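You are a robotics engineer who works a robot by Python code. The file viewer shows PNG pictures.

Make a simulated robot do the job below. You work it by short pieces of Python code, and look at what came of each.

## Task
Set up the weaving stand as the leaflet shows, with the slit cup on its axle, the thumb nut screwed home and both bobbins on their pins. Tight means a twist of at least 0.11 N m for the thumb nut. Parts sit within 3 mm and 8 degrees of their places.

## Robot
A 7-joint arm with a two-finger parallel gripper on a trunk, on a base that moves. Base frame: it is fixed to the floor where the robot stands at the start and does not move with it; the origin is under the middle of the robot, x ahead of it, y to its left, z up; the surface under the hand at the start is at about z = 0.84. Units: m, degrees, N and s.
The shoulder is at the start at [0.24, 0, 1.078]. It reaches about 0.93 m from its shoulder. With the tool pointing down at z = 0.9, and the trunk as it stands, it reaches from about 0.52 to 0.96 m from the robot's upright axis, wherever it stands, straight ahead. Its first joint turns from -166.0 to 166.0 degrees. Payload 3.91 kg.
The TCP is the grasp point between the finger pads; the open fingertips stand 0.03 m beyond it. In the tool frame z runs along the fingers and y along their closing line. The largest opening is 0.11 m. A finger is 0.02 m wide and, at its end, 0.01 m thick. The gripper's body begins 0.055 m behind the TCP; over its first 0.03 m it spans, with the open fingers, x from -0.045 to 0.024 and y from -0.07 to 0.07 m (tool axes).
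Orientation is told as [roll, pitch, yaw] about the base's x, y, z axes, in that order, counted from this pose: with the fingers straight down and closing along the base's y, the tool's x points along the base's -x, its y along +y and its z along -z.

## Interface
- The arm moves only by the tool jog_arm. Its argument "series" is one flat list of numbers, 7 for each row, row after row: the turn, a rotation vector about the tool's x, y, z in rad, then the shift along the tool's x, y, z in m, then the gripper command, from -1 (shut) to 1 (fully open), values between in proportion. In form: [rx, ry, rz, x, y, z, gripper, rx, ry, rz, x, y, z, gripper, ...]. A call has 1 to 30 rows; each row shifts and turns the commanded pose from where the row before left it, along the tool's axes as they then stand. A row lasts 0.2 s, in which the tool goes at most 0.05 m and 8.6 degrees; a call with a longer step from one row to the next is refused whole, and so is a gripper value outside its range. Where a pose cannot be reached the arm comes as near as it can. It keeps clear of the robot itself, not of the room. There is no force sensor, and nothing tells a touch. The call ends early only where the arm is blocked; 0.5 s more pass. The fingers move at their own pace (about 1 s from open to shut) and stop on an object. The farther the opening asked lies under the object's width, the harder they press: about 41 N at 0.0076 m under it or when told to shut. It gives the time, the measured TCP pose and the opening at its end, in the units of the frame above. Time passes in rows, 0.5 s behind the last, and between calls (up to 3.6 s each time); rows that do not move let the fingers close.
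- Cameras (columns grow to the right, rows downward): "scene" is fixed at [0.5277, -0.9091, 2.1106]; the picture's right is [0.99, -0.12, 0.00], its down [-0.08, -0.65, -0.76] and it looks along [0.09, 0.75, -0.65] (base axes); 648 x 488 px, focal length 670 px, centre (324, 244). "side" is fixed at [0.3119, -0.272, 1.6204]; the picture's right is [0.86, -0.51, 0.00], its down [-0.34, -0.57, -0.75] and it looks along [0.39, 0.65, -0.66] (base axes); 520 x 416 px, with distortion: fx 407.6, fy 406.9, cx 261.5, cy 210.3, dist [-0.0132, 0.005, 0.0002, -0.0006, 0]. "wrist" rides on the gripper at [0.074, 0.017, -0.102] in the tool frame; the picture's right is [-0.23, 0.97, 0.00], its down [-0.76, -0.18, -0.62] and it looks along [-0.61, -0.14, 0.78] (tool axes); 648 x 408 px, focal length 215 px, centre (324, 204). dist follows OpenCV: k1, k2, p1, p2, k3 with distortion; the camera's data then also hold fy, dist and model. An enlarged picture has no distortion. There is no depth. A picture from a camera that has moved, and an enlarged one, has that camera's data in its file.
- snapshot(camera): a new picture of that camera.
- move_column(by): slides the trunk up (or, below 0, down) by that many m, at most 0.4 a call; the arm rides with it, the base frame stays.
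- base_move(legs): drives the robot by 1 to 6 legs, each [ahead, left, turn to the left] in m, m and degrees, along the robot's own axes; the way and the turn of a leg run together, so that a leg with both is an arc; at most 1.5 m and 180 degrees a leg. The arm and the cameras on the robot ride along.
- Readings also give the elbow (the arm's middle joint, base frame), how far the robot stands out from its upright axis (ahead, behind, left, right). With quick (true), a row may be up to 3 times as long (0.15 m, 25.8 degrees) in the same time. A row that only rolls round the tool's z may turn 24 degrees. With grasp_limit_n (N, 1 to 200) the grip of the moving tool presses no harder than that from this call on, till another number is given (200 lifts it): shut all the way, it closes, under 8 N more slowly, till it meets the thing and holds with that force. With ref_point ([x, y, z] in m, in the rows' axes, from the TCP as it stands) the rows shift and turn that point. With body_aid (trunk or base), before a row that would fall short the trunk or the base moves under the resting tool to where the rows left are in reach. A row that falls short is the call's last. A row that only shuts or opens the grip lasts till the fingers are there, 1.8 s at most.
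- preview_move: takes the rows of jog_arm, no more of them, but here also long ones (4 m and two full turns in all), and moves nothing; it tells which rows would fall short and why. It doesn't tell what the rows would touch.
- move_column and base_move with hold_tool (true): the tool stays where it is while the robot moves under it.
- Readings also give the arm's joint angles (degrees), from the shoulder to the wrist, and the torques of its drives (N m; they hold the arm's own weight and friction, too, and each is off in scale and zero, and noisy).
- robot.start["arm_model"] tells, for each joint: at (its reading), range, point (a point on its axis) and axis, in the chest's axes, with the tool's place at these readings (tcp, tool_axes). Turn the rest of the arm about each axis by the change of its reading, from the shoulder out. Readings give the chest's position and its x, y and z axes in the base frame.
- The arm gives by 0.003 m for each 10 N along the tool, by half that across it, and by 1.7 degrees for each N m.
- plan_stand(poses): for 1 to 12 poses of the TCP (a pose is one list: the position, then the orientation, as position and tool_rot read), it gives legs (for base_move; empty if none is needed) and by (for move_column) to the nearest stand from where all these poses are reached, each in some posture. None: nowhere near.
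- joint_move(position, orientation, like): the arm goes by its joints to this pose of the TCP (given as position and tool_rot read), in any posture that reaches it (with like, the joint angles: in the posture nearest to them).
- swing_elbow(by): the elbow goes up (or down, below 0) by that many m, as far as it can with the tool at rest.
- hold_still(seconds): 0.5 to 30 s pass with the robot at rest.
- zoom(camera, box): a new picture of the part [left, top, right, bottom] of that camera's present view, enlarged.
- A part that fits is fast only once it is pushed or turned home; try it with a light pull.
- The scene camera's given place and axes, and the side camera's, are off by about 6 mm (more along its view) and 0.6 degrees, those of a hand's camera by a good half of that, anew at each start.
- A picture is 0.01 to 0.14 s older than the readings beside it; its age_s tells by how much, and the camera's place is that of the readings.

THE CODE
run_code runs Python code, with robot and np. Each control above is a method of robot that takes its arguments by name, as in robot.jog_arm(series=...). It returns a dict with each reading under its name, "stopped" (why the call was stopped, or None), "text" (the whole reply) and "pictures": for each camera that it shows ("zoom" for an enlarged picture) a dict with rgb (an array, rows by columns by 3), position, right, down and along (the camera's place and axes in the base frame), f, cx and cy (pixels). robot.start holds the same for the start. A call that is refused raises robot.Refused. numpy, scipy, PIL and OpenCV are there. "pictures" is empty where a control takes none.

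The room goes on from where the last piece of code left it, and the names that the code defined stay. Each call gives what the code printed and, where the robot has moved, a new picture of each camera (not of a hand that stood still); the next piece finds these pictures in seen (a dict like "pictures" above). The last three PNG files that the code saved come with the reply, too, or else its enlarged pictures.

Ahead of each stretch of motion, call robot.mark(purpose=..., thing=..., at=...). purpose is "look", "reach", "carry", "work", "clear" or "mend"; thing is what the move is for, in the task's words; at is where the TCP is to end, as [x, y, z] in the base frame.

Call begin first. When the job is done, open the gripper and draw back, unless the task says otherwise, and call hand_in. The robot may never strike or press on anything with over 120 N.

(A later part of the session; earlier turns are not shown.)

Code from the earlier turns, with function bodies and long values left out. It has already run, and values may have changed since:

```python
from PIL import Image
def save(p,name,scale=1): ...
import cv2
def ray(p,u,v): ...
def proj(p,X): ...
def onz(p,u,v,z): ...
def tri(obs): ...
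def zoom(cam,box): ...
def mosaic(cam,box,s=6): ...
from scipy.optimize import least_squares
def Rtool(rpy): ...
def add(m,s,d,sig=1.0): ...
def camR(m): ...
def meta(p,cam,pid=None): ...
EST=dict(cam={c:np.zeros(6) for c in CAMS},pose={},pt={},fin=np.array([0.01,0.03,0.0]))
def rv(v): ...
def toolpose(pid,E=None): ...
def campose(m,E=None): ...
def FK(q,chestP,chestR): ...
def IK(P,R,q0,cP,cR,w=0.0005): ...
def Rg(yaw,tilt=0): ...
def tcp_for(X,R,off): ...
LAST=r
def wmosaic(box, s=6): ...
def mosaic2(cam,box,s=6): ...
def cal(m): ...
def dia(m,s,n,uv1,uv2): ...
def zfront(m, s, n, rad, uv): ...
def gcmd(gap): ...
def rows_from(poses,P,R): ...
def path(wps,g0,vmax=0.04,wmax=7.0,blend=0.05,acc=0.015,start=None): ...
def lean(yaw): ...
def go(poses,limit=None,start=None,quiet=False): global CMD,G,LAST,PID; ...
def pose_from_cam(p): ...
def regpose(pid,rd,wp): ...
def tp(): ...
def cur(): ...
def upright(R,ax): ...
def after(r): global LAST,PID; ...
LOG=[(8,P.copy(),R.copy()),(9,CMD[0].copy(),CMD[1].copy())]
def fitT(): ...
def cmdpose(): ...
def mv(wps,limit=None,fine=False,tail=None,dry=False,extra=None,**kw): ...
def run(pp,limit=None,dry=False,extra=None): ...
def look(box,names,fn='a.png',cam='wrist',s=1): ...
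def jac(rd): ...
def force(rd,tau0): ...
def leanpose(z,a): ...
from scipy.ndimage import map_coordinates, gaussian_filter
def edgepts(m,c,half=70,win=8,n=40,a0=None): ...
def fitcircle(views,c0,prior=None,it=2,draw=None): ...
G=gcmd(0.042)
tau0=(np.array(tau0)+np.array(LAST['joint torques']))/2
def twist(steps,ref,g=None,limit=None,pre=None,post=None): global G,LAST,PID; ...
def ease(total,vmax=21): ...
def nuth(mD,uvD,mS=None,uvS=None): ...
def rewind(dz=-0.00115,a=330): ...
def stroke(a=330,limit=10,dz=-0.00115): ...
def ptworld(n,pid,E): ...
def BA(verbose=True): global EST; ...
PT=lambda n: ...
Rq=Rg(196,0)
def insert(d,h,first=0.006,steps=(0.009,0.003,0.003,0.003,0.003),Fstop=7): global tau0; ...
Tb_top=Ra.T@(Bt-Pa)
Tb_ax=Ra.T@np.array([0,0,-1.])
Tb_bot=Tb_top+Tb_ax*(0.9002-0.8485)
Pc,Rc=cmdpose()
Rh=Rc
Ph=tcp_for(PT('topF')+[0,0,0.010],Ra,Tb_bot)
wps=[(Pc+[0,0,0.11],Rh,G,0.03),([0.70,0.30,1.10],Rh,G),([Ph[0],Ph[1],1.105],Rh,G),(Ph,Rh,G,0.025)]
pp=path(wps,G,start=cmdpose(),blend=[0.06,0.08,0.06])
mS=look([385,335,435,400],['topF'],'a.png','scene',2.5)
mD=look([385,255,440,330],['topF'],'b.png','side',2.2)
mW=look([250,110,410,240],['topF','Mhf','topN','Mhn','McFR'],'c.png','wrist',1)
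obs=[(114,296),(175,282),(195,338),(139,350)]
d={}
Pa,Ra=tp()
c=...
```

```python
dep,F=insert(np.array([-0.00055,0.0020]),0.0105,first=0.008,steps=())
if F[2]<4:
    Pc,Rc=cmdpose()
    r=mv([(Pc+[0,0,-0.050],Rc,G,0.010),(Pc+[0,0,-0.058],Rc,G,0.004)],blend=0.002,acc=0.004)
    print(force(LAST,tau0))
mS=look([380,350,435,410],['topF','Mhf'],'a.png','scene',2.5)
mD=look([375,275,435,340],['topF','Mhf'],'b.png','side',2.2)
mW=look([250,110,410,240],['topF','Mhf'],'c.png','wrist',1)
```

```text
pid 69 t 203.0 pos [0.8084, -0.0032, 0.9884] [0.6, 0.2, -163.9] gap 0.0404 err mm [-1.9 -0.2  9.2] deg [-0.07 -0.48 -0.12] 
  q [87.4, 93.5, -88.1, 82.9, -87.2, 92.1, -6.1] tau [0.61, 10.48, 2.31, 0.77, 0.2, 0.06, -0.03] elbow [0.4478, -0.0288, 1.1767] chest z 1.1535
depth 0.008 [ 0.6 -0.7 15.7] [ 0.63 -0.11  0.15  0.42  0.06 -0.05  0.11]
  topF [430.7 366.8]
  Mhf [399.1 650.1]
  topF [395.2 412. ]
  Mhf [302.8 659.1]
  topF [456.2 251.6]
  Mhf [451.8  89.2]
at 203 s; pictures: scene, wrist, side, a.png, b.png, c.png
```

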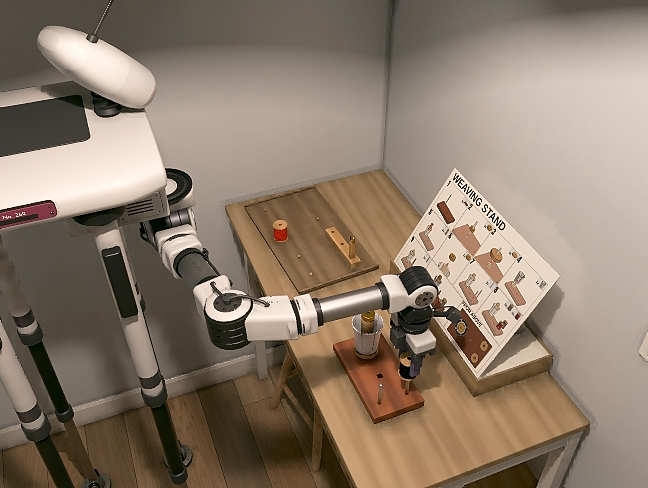

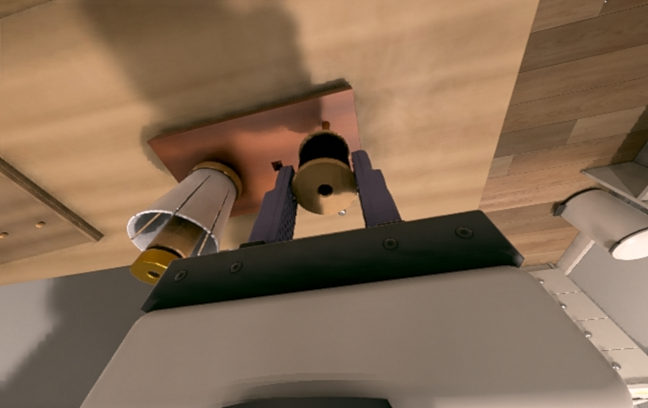

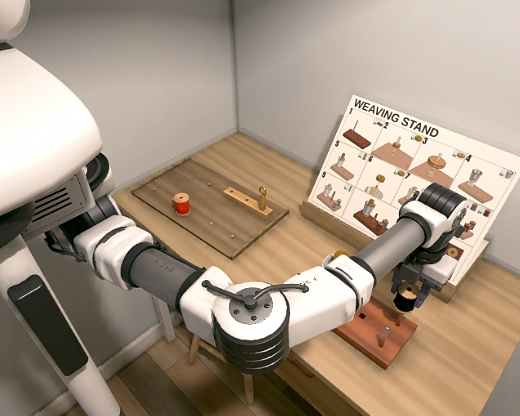

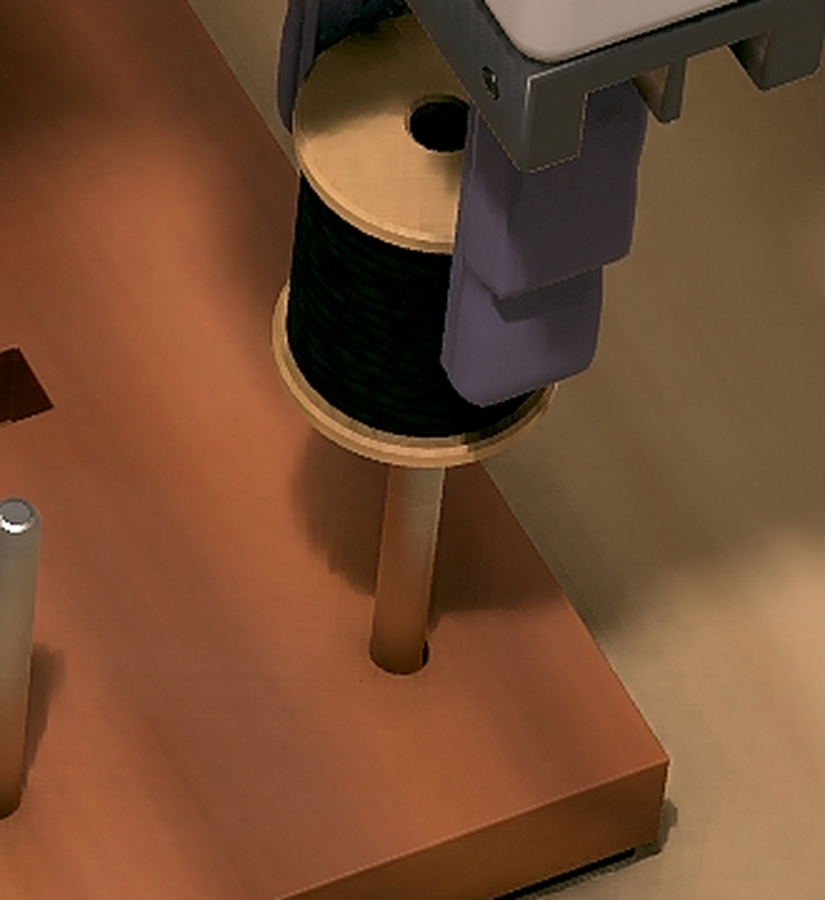

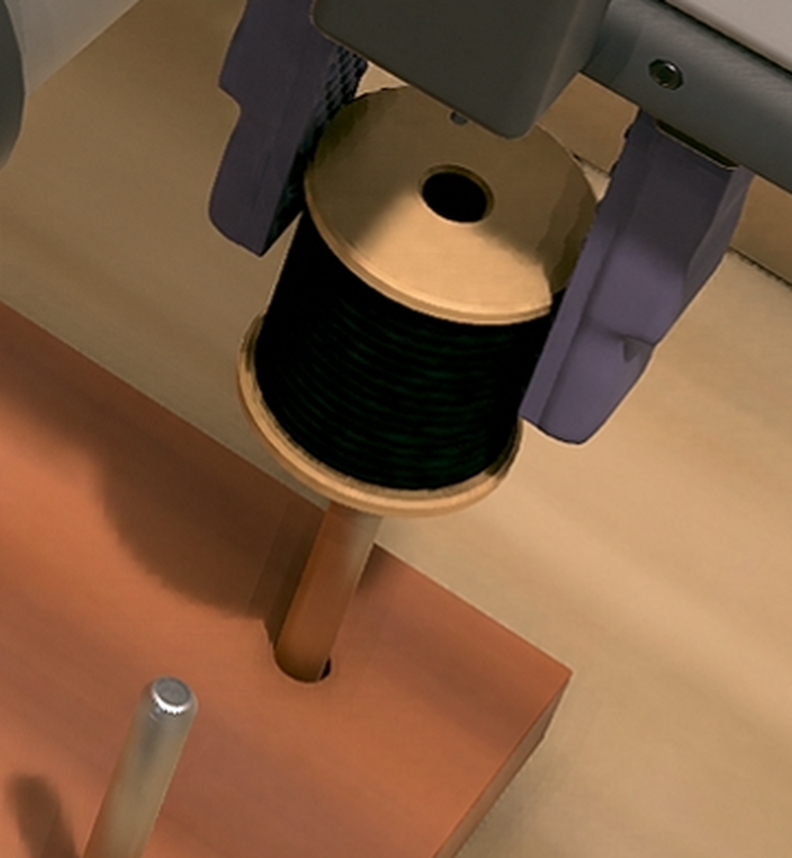

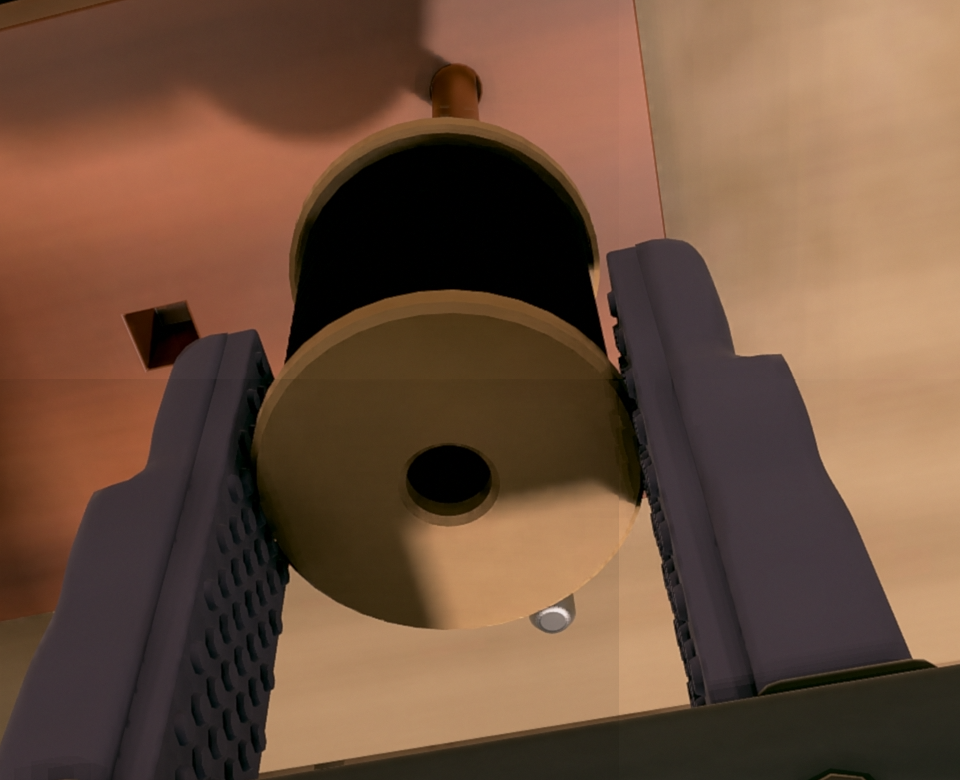

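```python
d={'Msq1':(147,369.5),'Msq2':(123,315),'Msq3':(186,301),'Mhf':(456,86),'topN':(552.5,620),'bt69':(449.5,484)}
Pa,Ra=tp(); EST['pt']['bt69']=Pa+Ra@Tb_top
add(mW,1,d,1.5); add(mS,2.5,{'bt69':(442,123),'topN':(14,514)},1.0); add(mD,2.2,{'bt69':(456,195),'topN':(171,695)},1.0)
BA(['bt69','topF'])
Pa,Ra=tp(); print('pred top',Pa+Ra@Tb_top,'pred bot',Pa+Ra@Tb_bot)
c=fitcircle([(mS,60,4),(mD,60,4),(mW,55,6)],list(PT('bt69')-[0,0,0.0523])+[0.0202],prior=lambda c:[(c[3]-0.0202)/0.0003],draw='a.png')
print('bottom - pin top',(c[:3]-PT('topF'))*1000,'top - pin top',(PT('bt69')-PT('topF'))*1000)
print(tp()[0],cmdpose()[0], toolpose(68)[0]); print([(l[0],l[1].round(4)) for l in LOG[-3:]])
```

```text
rms 0.49 pose 69 [-0.34  0.53 -0.84]
bt69 [ 0.8082 -0.0043  0.9841]
topF [ 0.8103 -0.0066  0.9317]
pred top [ 0.80741531 -0.00428266  0.98325734] pred bot [ 0.80762405 -0.00442741  0.93155797]
circle [ 0.8088 -0.0043  0.9329  0.0202] med res 1.13 [40, 40, 40]
bottom - pin top [-1.48754077  2.32132783  1.15917262] top - pin top [-2.09497526  2.29747601 52.43177703]
[ 0.80843502 -0.00417273  0.98862589] [ 0.81062489 -0.00451182  0.98049929] [ 0.81093451 -0.00866631  0.99888944]
[(67, array([0.558 , 0.6904, 0.9007])), (68, array([ 0.8125, -0.0062,  0.9983])), (69, array([ 0.8119, -0.0043,  0.9798]))]
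at 203 s; pictures: a.png
```

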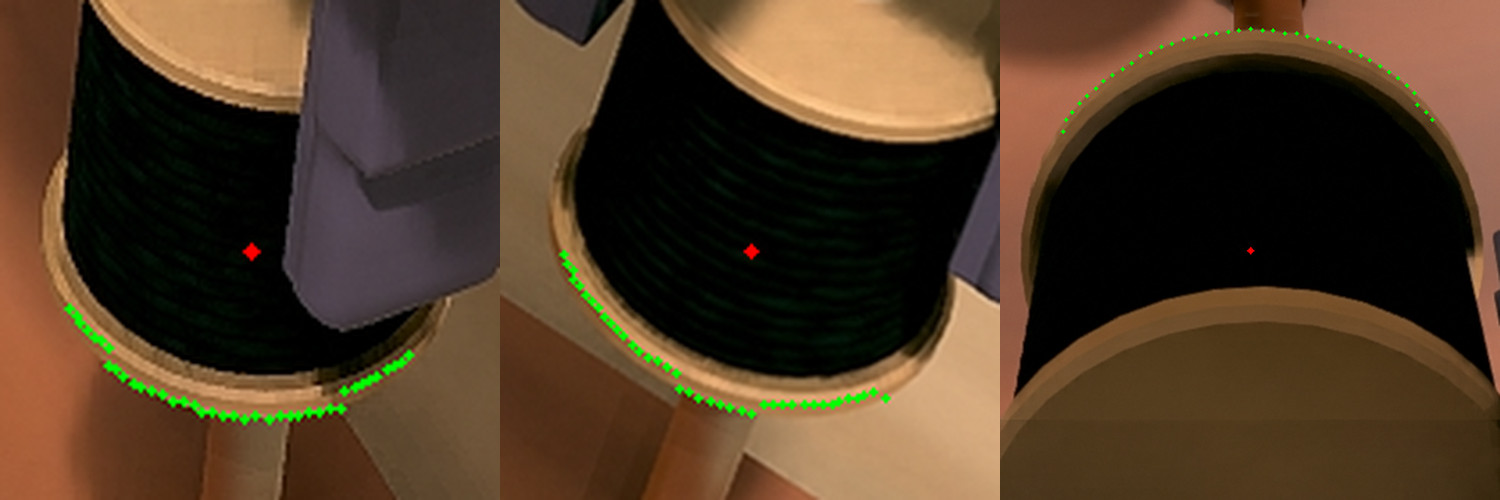

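```python
robot.mark(purpose='mend',thing='black bobbin',at=[0.8103,-0.0066,0.983])
Pc,Rc=cmdpose()
dxy=np.array([0.0003,-0.0022,0])
pp=[(Pc+[0,0,0.003],Rc,G),(Pc+[0,0,0.006],Rc,G),(Pc+dxy*.4+[0,0,0.008],Rc,G),(Pc+dxy*.8+[0,0,0.008],Rc,G),(Pc+dxy+[0,0,0.007],Rc,G),(Pc+dxy+[0,0,0.005],Rc,G),(Pc+dxy+[0,0,0.003],Rc,G)]
r=run(pp); print(force(LAST,tau0))
mS=look([380,350,435,410],['topF','Mhf'],'a.png','scene',2.5)
mD=look([375,275,435,340],['topF','Mhf'],'b.png','side',2.2)
mW=look([250,110,410,240],['topF','Mhf'],'c.png','wrist',1)
```

```text
pid 70 t 204.7 pos [0.8094, -0.0064, 0.9882] [0.5, 0.1, -164.0] gap 0.0404 err mm [-0.5 -0.5  5.7] deg [ 0.19 -0.46 -0.11] 
  q [87.2, 93.5, -88.2, 82.2, -87.1, 92.2, -6.6] tau [0.59, 12.01, 4.09, 0.17, 0.21, -0.01, -0.08] elbow [0.4511, -0.0282, 1.1781] chest z 1.1534
(array([ 0.3, -0.7, 11.8]), array([ 0.67, -0.29,  0.33, -0.08,  0.1 , -0.05,  0.06]))
  topF [430.6 366.8]
  Mhf [399.4 650.1]
  topF [395.2 412. ]
  Mhf [302.9 659.1]
  topF [440.  263.4]
  Mhf [440.9  98.3]
at 205 s; pictures: scene, wrist, side, a.png, b.png, c.png
```

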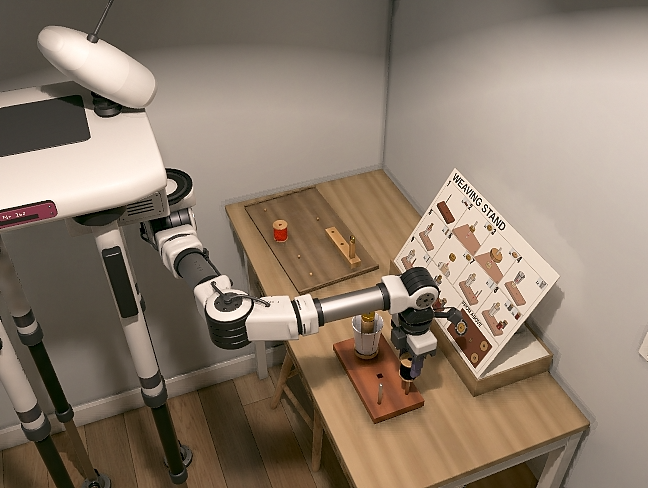

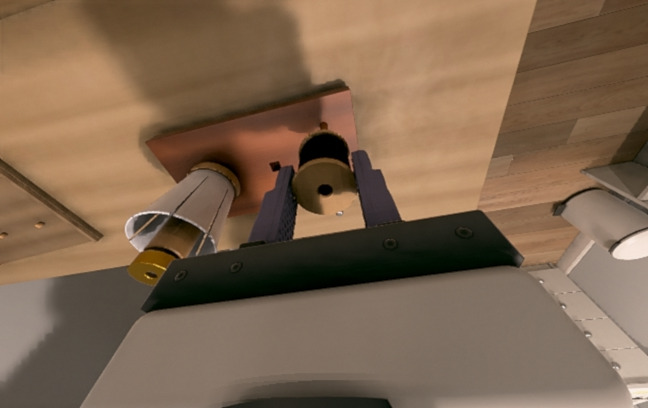

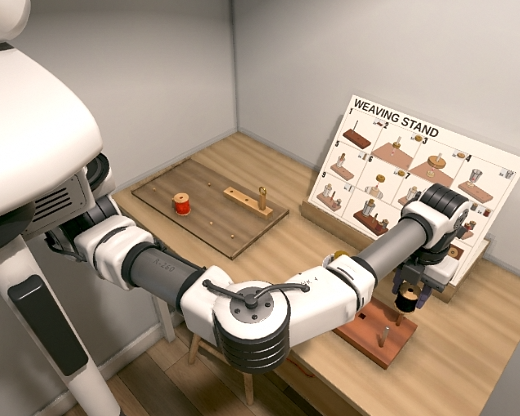

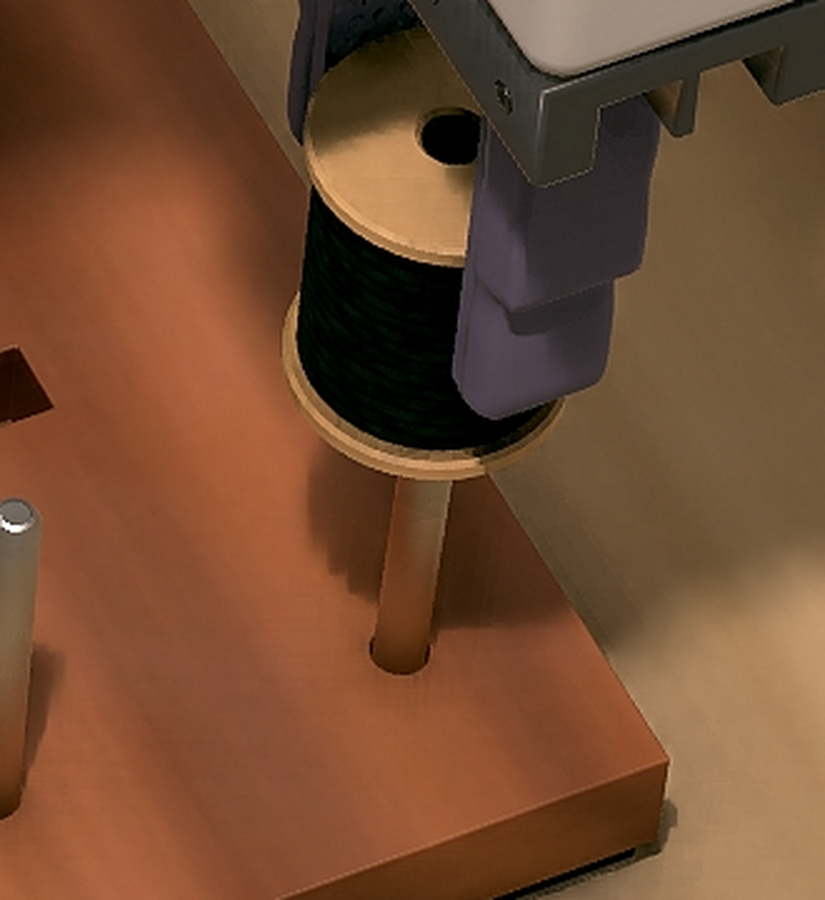

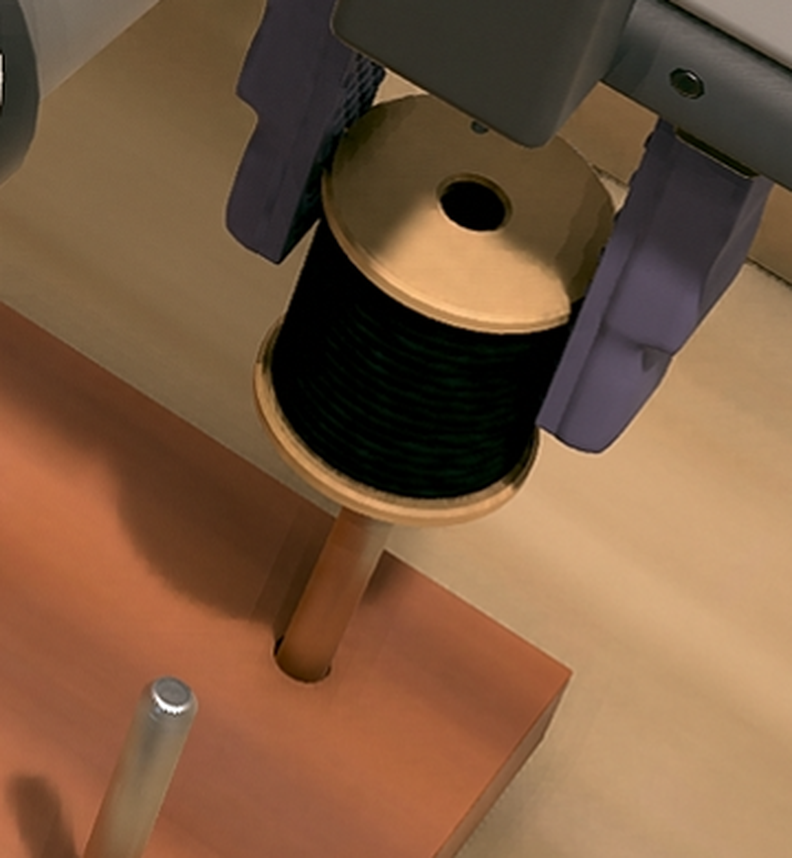

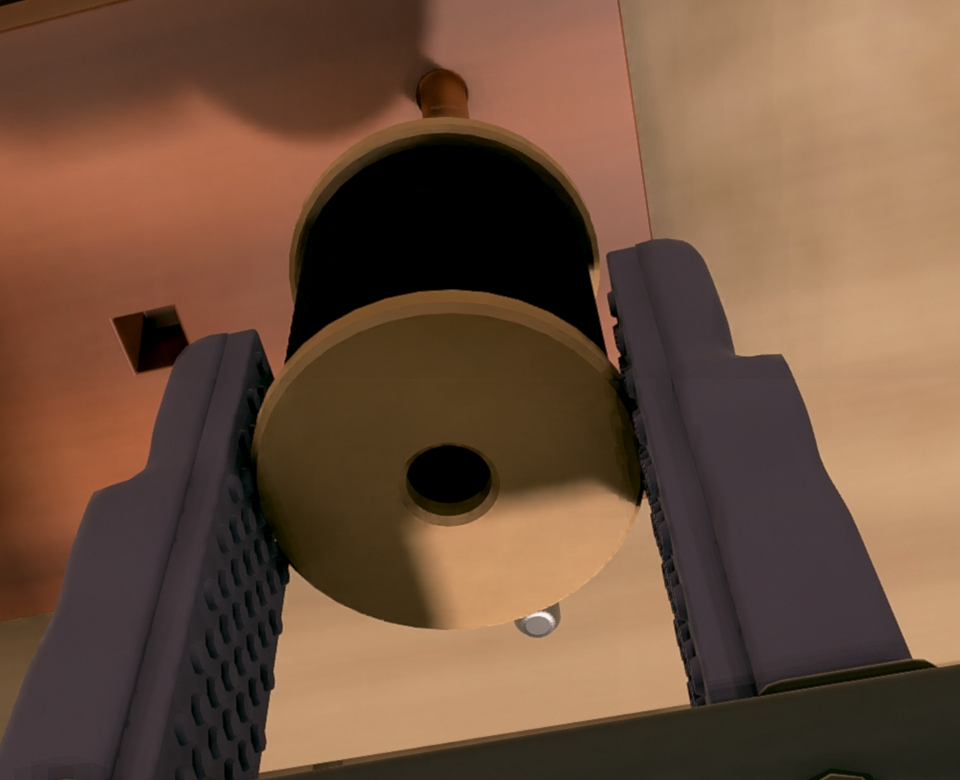

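```python
d={'Msq1':(135,374),'Msq2':(110.5,319),'Msq3':(174.5,305),'topN':(538,623.5),'bt70':(449.5,484)}
Pa,Ra=tp(); EST['pt']['bt70']=Pa+Ra@Tb_top
add(mW,1,d,1.5); add(mS,2.5,{'bt70':(453,135.5)},1.0); add(mD,2.2,{'bt70':(474,204)},1.0)
BA(['bt70','topF'])
Pa,Ra=tp(); print('pred top',Pa+Ra@Tb_top,'pred bot',Pa+Ra@Tb_bot)
c=fitcircle([(mS,60,4),(mD,60,4),(mW,55,6)],list(PT('bt70')-[0,0,0.0523])+[0.0202],prior=lambda c:[(c[3]-0.0202)/0.0003])
def fitpin(views,A,B,r=0.004,draw=None):
    # views: (m,zlo,zhi); A at z=.865, B at z=.9317
    x=np.array([A[0],A[1],B[0],B[1],r])
    def sil(p,x,z,sg):
        t=(z-.865)/(.9317-.865); C=np.array([x[0]+(x[2]-x[0])*t,x[1]+(x[3]-x[1])*t,z]); ax=np.array([x[2]-x[0],x[3]-x[1],.0667]); n=np.cross(ax,C-p['position']); n/=np.linalg.norm(n)
        return proj(p,C+sg*x[4]*n)
    for it,win in enumerate((5,2.5)):
        E=[]
        for m,zl,zh in views:
            p=cal(m); im=gaussian_filter(m['img'].astype(float),(.8,.8,0))
            for sg in(-1,1):
                for z in np.linspace(zl,zh,14):
                    q=sil(p,x,z,sg); t=sil(p,x,z+.001,sg)-q; nn=np.array([t[1],-t[0]])/np.linalg.norm(t); s=np.arange(-win,win+.01,.25); L=q[None]+s[:,None]*nn
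                    v=np.stack([map_coordinates(im[...,k],[L[:,1]-.5,L[:,0]-.5],order=1) for k in range(3)],1); g=np.linalg.norm(v[4:]-v[:-4],axis=1); i=g.argmax()
                    if g[i]>2: E.append((m,p,z,sg,L[i+2],nn))
        s=least_squares(lambda x:[(sil(p,x,z,sg)-q)@nn for m,p,z,sg,q,nn in E],x,x_scale=.001,loss='soft_l1',f_scale=.4); x=s.x
    print('pin',x.round(4),'med',np.median(np.abs(s.fun)).round(2))
    if draw:
        T=[]
        for m,zl,zh in views:
            im=cv2.resize(m['img'],None,fx=3,fy=3,interpolation=cv2.INTER_CUBIC); Q=np.array([e[4] for e in E if e[0] is m])*3
            for q in Q: cv2.circle(im,(int(q[0]),int(q[1])),1,(0,255,0),-1)
            q=Q.mean(0); T.append(np.array(Image.fromarray(im).crop((int(q[0])-200,int(q[1])-200,int(q[0])+200,int(q[1])+200))))
        Image.fromarray(np.hstack(T)).save(draw)
    return x
x=fitpin([(mS,.868,.903),(mD,.868,.903),(mW,.867,.876)],PT('Mhf'),PT('topF')+[.001,-.002,0],draw='a.png')
print('bore - pin top mm',(c[:2]-x[2:4])*1000,' pin top - hole',(x[2:4]-PT('Mhf')[:2])*1000, 'base',(x[:2]-PT('Mhf')[:2])*1000)
```

```text
rms 0.49 pose 70 [-0.65  0.31 -0.29]
bt70 [ 0.8094 -0.0069  0.9842]
topF [ 0.8104 -0.0066  0.9317]
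pred top [ 0.80880481 -0.00696143  0.98348962] pred bot [ 0.80903153 -0.00698421  0.93179012]
circle [ 0.81   -0.0071  0.9316  0.0199] med res 0.85 [40, 40, 40]
pin [ 0.8106 -0.0074  0.8111 -0.0089  0.004 ] med 0.35
bore - pin top mm [-1.16196526  1.87143316]  pin top - hole [ 0.44002896 -1.76661124] base [-0.07173285 -0.28276355]
at 205 s; pictures: a.png
```

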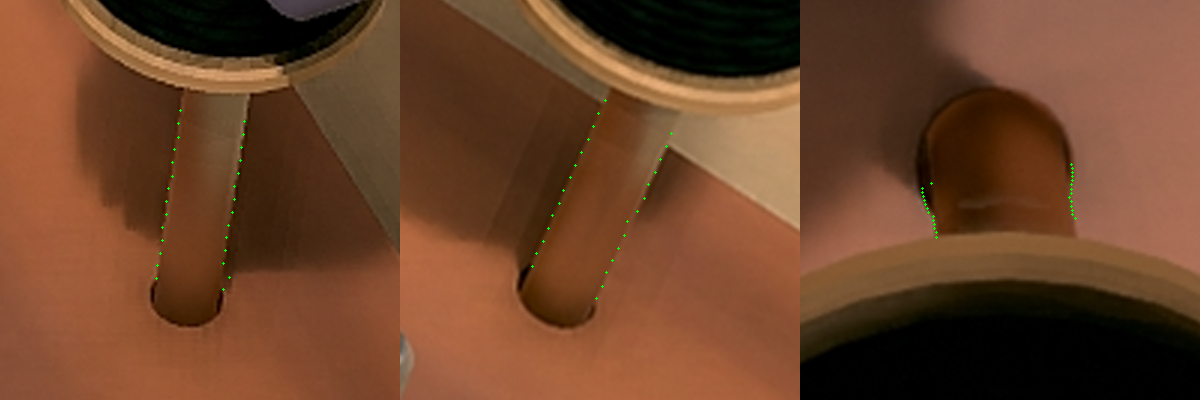

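```python
Pc,Rc=cmdpose()
pp=[(Pc+[0,0,0.003],Rc,G),(Pc+[0,0,0.006],Rc,G),(Pc+[0,0,0.0085],Rc,G)]
r=run(pp); print(force(LAST,tau0))
mS=look([380,350,435,410],[],'b.png','scene',2.5)
mD=look([375,275,435,340],[],'c.png','side',2.2)
mW=look([250,110,410,240],['Msq1','Msq2','Msq3','topN'],'a.png','wrist',1)
```

```text
pid 71 t 205.6 pos [0.8107, -0.0054, 0.9903] [0.1, -0.2, -164.0] gap 0.0404 err mm [-0.3 -0.2 -1. ] deg [ 0.31 -0.06 -0.06] 
  q [87.1, 93.8, -88.1, 82.1, -86.7, 92.6, -6.6] tau [0.41, 18.17, 8.31, -0.05, 0.11, 0.12, -0.03] elbow [0.4486, -0.03, 1.1777] chest z 1.1535
(array([ 0.8, -0.4, -0.9]), array([ 0.24,  0.22, -0.25,  0.01,  0.06, -0.03,  0.11]))
  Msq1 [140.1 366. ]
  Msq2 [116.6 311. ]
  Msq3 [177.3 297.5]
  topN [536.3 615.4]
at 206 s; pictures: scene, wrist, side, b.png, c.png, a.png
```

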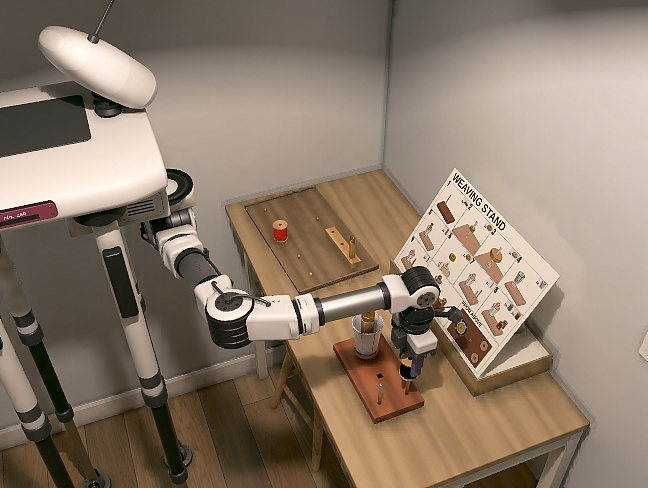

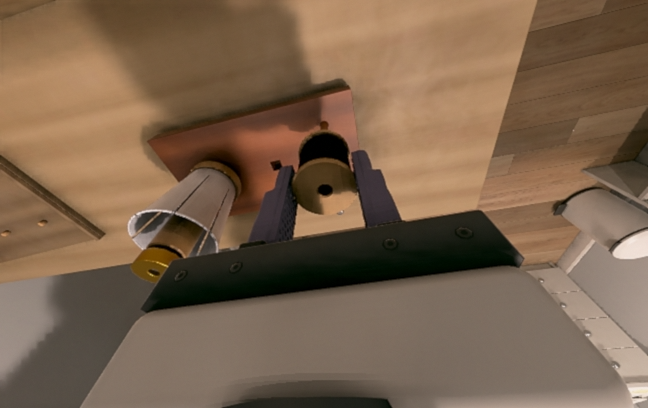

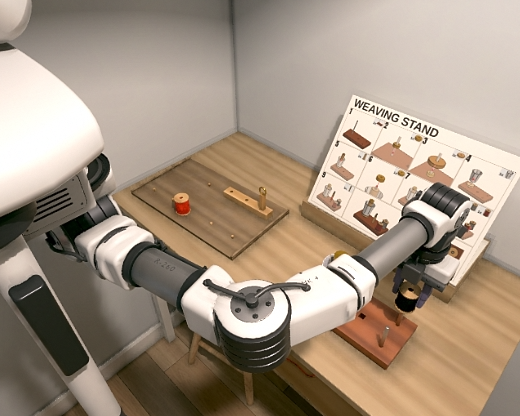

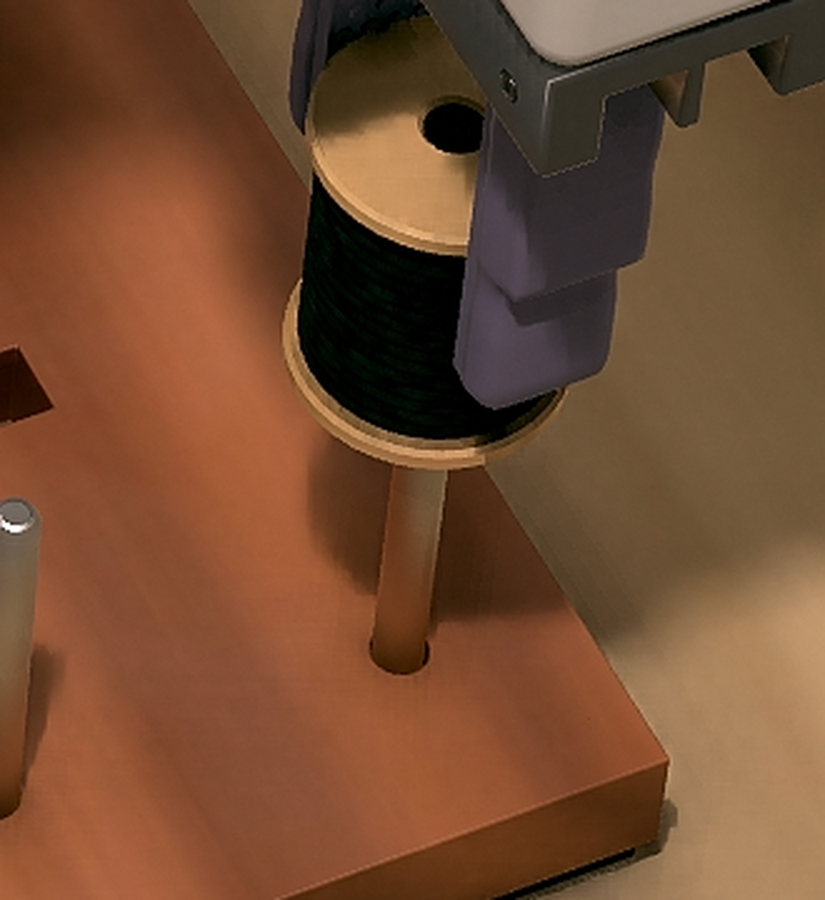

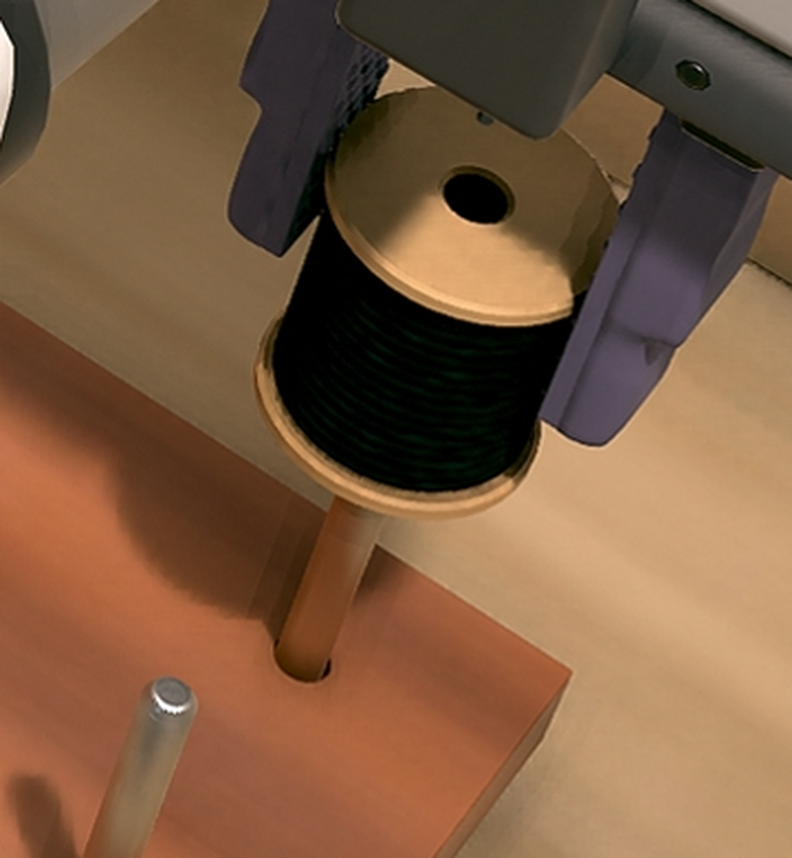

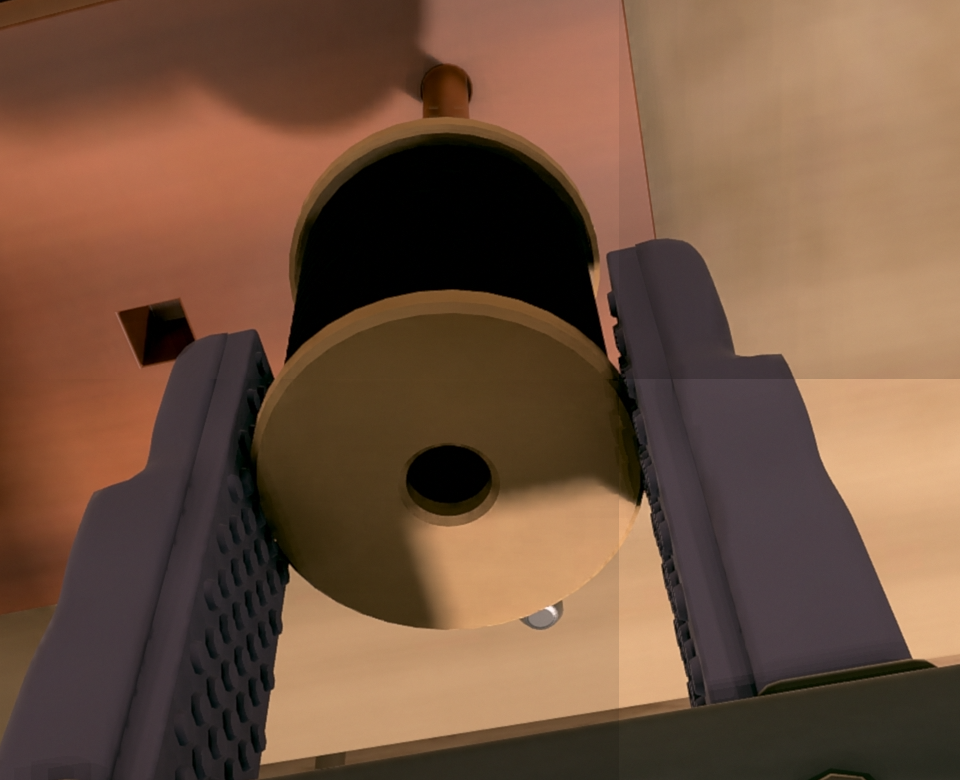

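```python
d={'Msq1':(141,366.5),'Msq2':(117,311.5),'Msq3':(180,298),'topN':(541.5,616),'bt71':(449.5,484)}
Pa,Ra=tp(); EST['pt']['bt71']=Pa+Ra@Tb_top
add(mW,1,d,1.5); add(mS,2.5,{'bt71':(456,125)},1.0); add(mD,2.2,{'bt71':(478,195.5)},1.0)
BA(['bt71'])
Pa,Ra=tp(); print('pred top',Pa+Ra@Tb_top,'pred bot',Pa+Ra@Tb_bot)
c=fitcircle([(mS,60,4),(mD,60,4),(mW,55,6)],list(PT('bt71')-[0,0,0.0523])+[0.0202],prior=lambda c:[(c[3]-0.0202)/0.0003])
x=fitpin([(mS,.868,.903),(mD,.868,.903),(mW,.872,.877)],PT('Mhf'),PT('topF'),draw='a.png')
print('bore - pin top mm',(c[:2]-x[2:4])*1000,' pin top - hole',(x[2:4]-PT('Mhf')[:2])*1000, 'base',(x[:2]-PT('Mhf')[:2])*1000)
```

```text
rms 0.49 pose 71 [-0.26  0.45 -0.49]
bt71 [ 0.8098 -0.0066  0.9858]
pred top [ 0.80926624 -0.00656501  0.98529478] pred bot [ 0.80913177 -0.00642217  0.93359515]
circle [ 0.8102 -0.0063  0.9351  0.0204] med res 0.53 [40, 40, 40]
pin [ 0.8105 -0.0071  0.8107 -0.0066  0.004 ] med 0.21
bore - pin top mm [-0.50986475  0.37220259]  pin top - hole [-0.01332173  0.55515123] base [-0.24872662  0.07601326]
at 206 s; pictures: a.png
```

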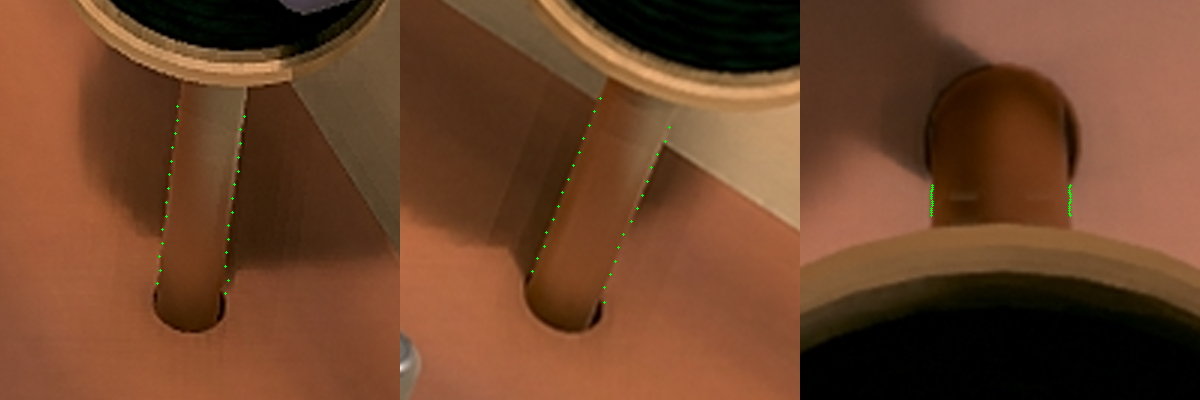

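```python
robot.mark(purpose='carry',thing='black bobbin',at=[0.8107,-0.0068,0.922])
Pc,Rc=cmdpose(); dxy=np.array([0.0006,-0.0003,0])
pp=[(Pc+dxy+[0,0,-0.001],Rc,G),(Pc+dxy+[0,0,-0.003],Rc,G),(Pc+dxy+[0,0,-0.005],Rc,G),(Pc+dxy+[0,0,-0.008],Rc,G)]
r=run(pp); F,e=force(LAST,tau0); print(F,e)
if F[2]<4:
    Pc,Rc=cmdpose(); rem=Pc[2]-(0.8651+0.0571); print('remaining',rem)
    r=mv([(Pc+[0,0,-rem+0.008],Rc,G,0.010),(Pc+[0,0,-rem],Rc,G,0.004)],blend=0.002,acc=0.004)
    print(force(LAST,tau0))
mS=look([380,350,435,410],['topF','Mhf'],'a.png','scene',2.5)
mD=look([375,275,435,340],['topF','Mhf'],'b.png','side',2.2)
mW=look([250,110,410,240],['topF','Mhf'],'c.png','wrist',1)
```

```text
pid 72 t 206.7 pos [0.8109, -0.0074, 0.9832] [0.1, -0.2, -164.0] gap 0.0404 err mm [ 0.2 -1.6 -1.1] deg [ 0.3  -0.07 -0.04] 
  q [87.0, 93.3, -88.6, 81.7, -87.2, 92.0, -6.9] tau [0.41, 17.41, 8.43, -0.09, -0.02, -0.03, -0.09] elbow [0.4544, -0.0299, 1.1735] chest z 1.1537
[ 0.  -0.1  0.2] [ 0.3  -0.15  0.18  0.1   0.03 -0.02  0.05]
remaining 0.06186848440210646
pid 73 t 208.9 pos [0.8104, -0.0061, 0.9223] [0.1, -0.2, -164.0] gap 0.0404 err mm [ 0.4 -0.8 -0.9] deg [ 0.23 -0.07 -0.12] 
  q [87.0, 88.9, -92.7, 82.1, -90.9, 87.4, -6.5] tau [1.01, 15.95, 6.83, 0.85, -0.06, -0.05, -0.03] elbow [0.4497, -0.0307, 1.1451] chest z 1.1537
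(array([0.1, 0.1, 3.9]), array([ 0.79, -0.02,  0.02,  1.11,  0.02, -0.07,  0.11]))
  topF [430.7 366.7]
  Mhf [399.4 650.1]
  topF [395.2 412.1]
  Mhf [302.9 659.1]
  topF [437.3 582.1]
  Mhf [439.5 271.2]
at 209 s; pictures: scene, wrist, side, a.png, b.png, c.png
```

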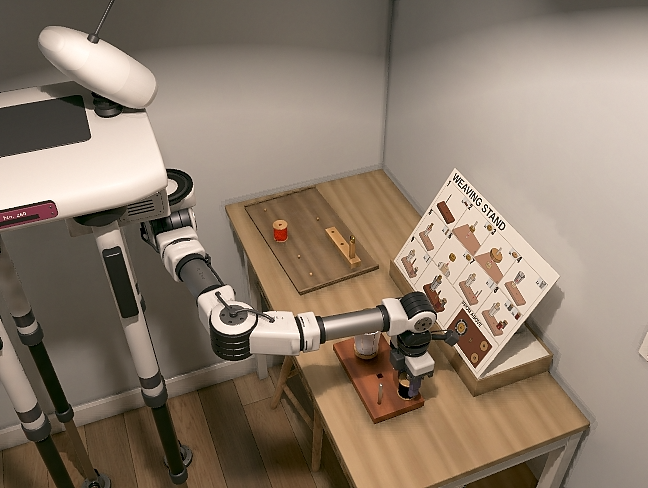

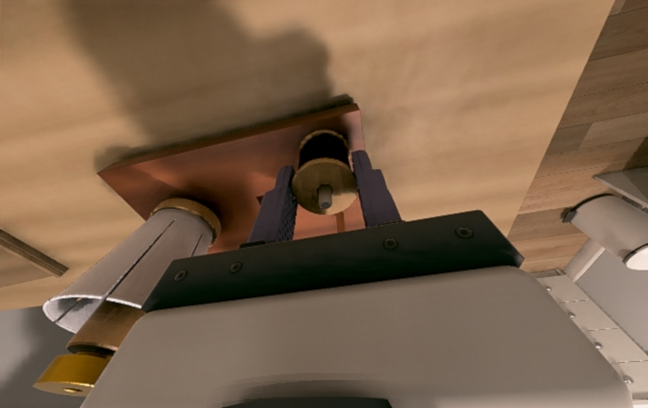

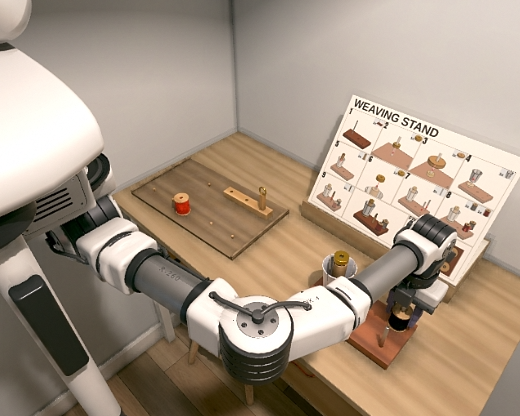

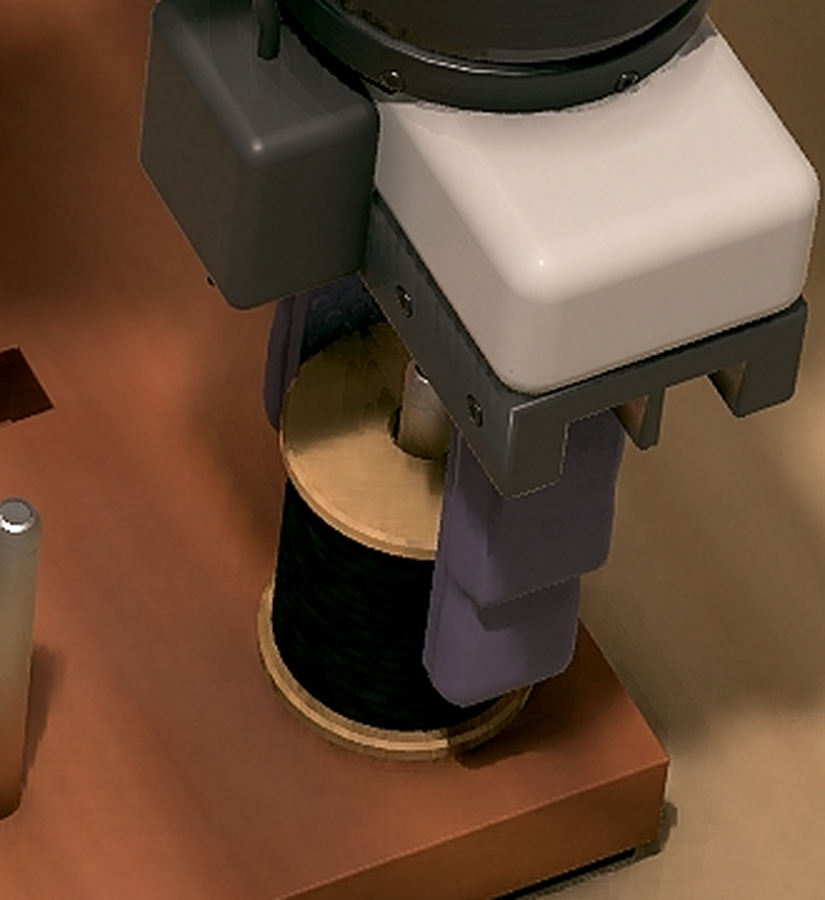

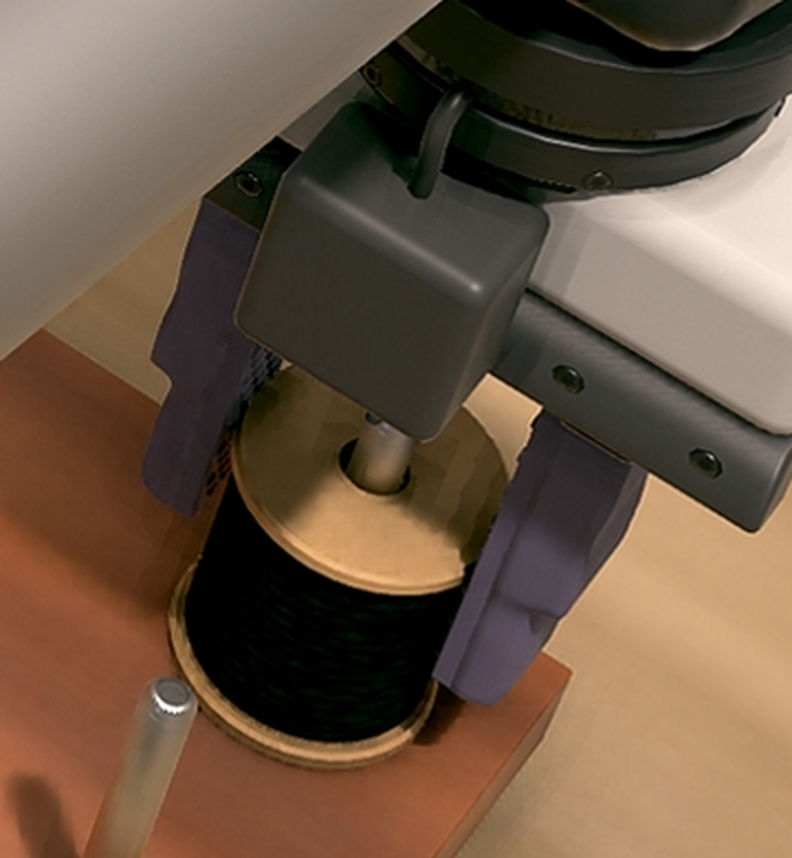

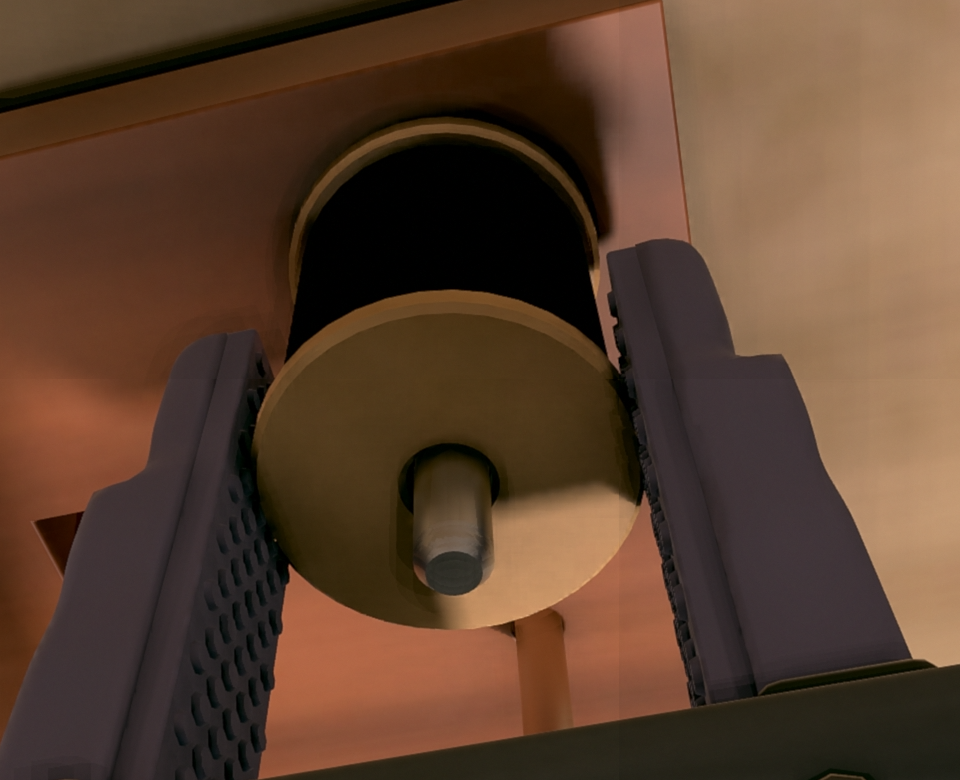

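```python
Pc,Rc=cmdpose(); go_=gcmd(0.062)
robot.mark(purpose='clear',thing='black bobbin',at=(Pc+[0,0,0.15]).tolist())
Pq=tcp_for(PT('red'),Rq,[0,0,0.004]); print(PT('red'),Pq)
r=run([(Pc,Rc,go_)])
robot.mark(purpose='reach',thing='red bobbin',at=Pq.tolist())
wps=[([Pc[0],Pc[1],1.075],Rc,G,0.035),([0.71,0.26,1.075],Rq,G),([Pq[0],Pq[1],1.02],Rq,G),(Pq+[0,0,0.03],Rq,G,0.025),(Pq,Rq,G,0.012)]
pp=path(wps,G,start=cmdpose(),blend=[0.05,0.08,0.06,0.005]); print(len(pp))
for p in pp[:14]: print(p[0].round(3), round(np.linalg.norm(p[0][:2]-[0.7386,0.1205]),3))
r=run(pp)
mW=look([250,110,410,240],['red'],'a.png','wrist',1)
mS=look([365,355,430,425],['topF','topN'],'b.png','scene',2.3)
mD=look([365,285,425,360],['topF','topN'],'c.png','side',2.2)
```

```text
[0.56561806 0.58563264 0.90019619] [0.56561806 0.58563264 0.90419619]
pid 74 t 209.7 pos [0.8111, -0.0049, 0.9221] [0.2, -0.1, -164.0] gap 0.0623 err mm [-1. -0. -2.] deg [ 0.26 -0.05 -0.07] 
  q [87.1, 88.8, -92.7, 82.1, -91.0, 87.2, -6.5] tau [0.09, 17.53, 8.24, 0.18, 0.04, 0.08, -0.05] elbow [0.4497, -0.0307, 1.1451] chest z 1.1536
28
[ 0.811 -0.007  0.93 ] 0.147
[ 0.811 -0.007  0.953] 0.147
[ 0.811 -0.007  0.986] 0.147
[ 0.811 -0.007  1.02 ] 0.147
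[ 8.090e-01 -1.000e-03  1.054e+00] 0.141
[0.799 0.026 1.074] 0.112
[0.785 0.062 1.075] 0.075
[0.771 0.099 1.075] 0.039
[0.757 0.135 1.075] 0.024
[0.744 0.172 1.075] 0.051
[0.73  0.208 1.075] 0.088
[0.715 0.244 1.073] 0.126
[0.7  0.28 1.07] 0.164
[0.685 0.316 1.065] 0.203
pid 75 t 215.7 pos [0.5636, 0.5867, 0.904] [0.1, 0.0, -164.0] gap 0.0623 err mm [-0.5  2.  -0.4] deg [ 0.1  -0.24 -0.13] 
  q [27.8, 99.7, -102.3, 127.1, -89.7, 74.5, 96.6] tau [-0.11, 11.72, 7.61, -0.24, -0.06, 0.06, -0.11] elbow [0.662, 0.2525, 1.205] chest z 1.1523
  red [468.3 483.4]
  topF [603.2 268.4]
  topN [220.  403.4]
  topF [527.2 280.1]
  topN [303.6 563.3]
at 216 s; pictures: scene, wrist, side, a.png, b.png, c.png
```

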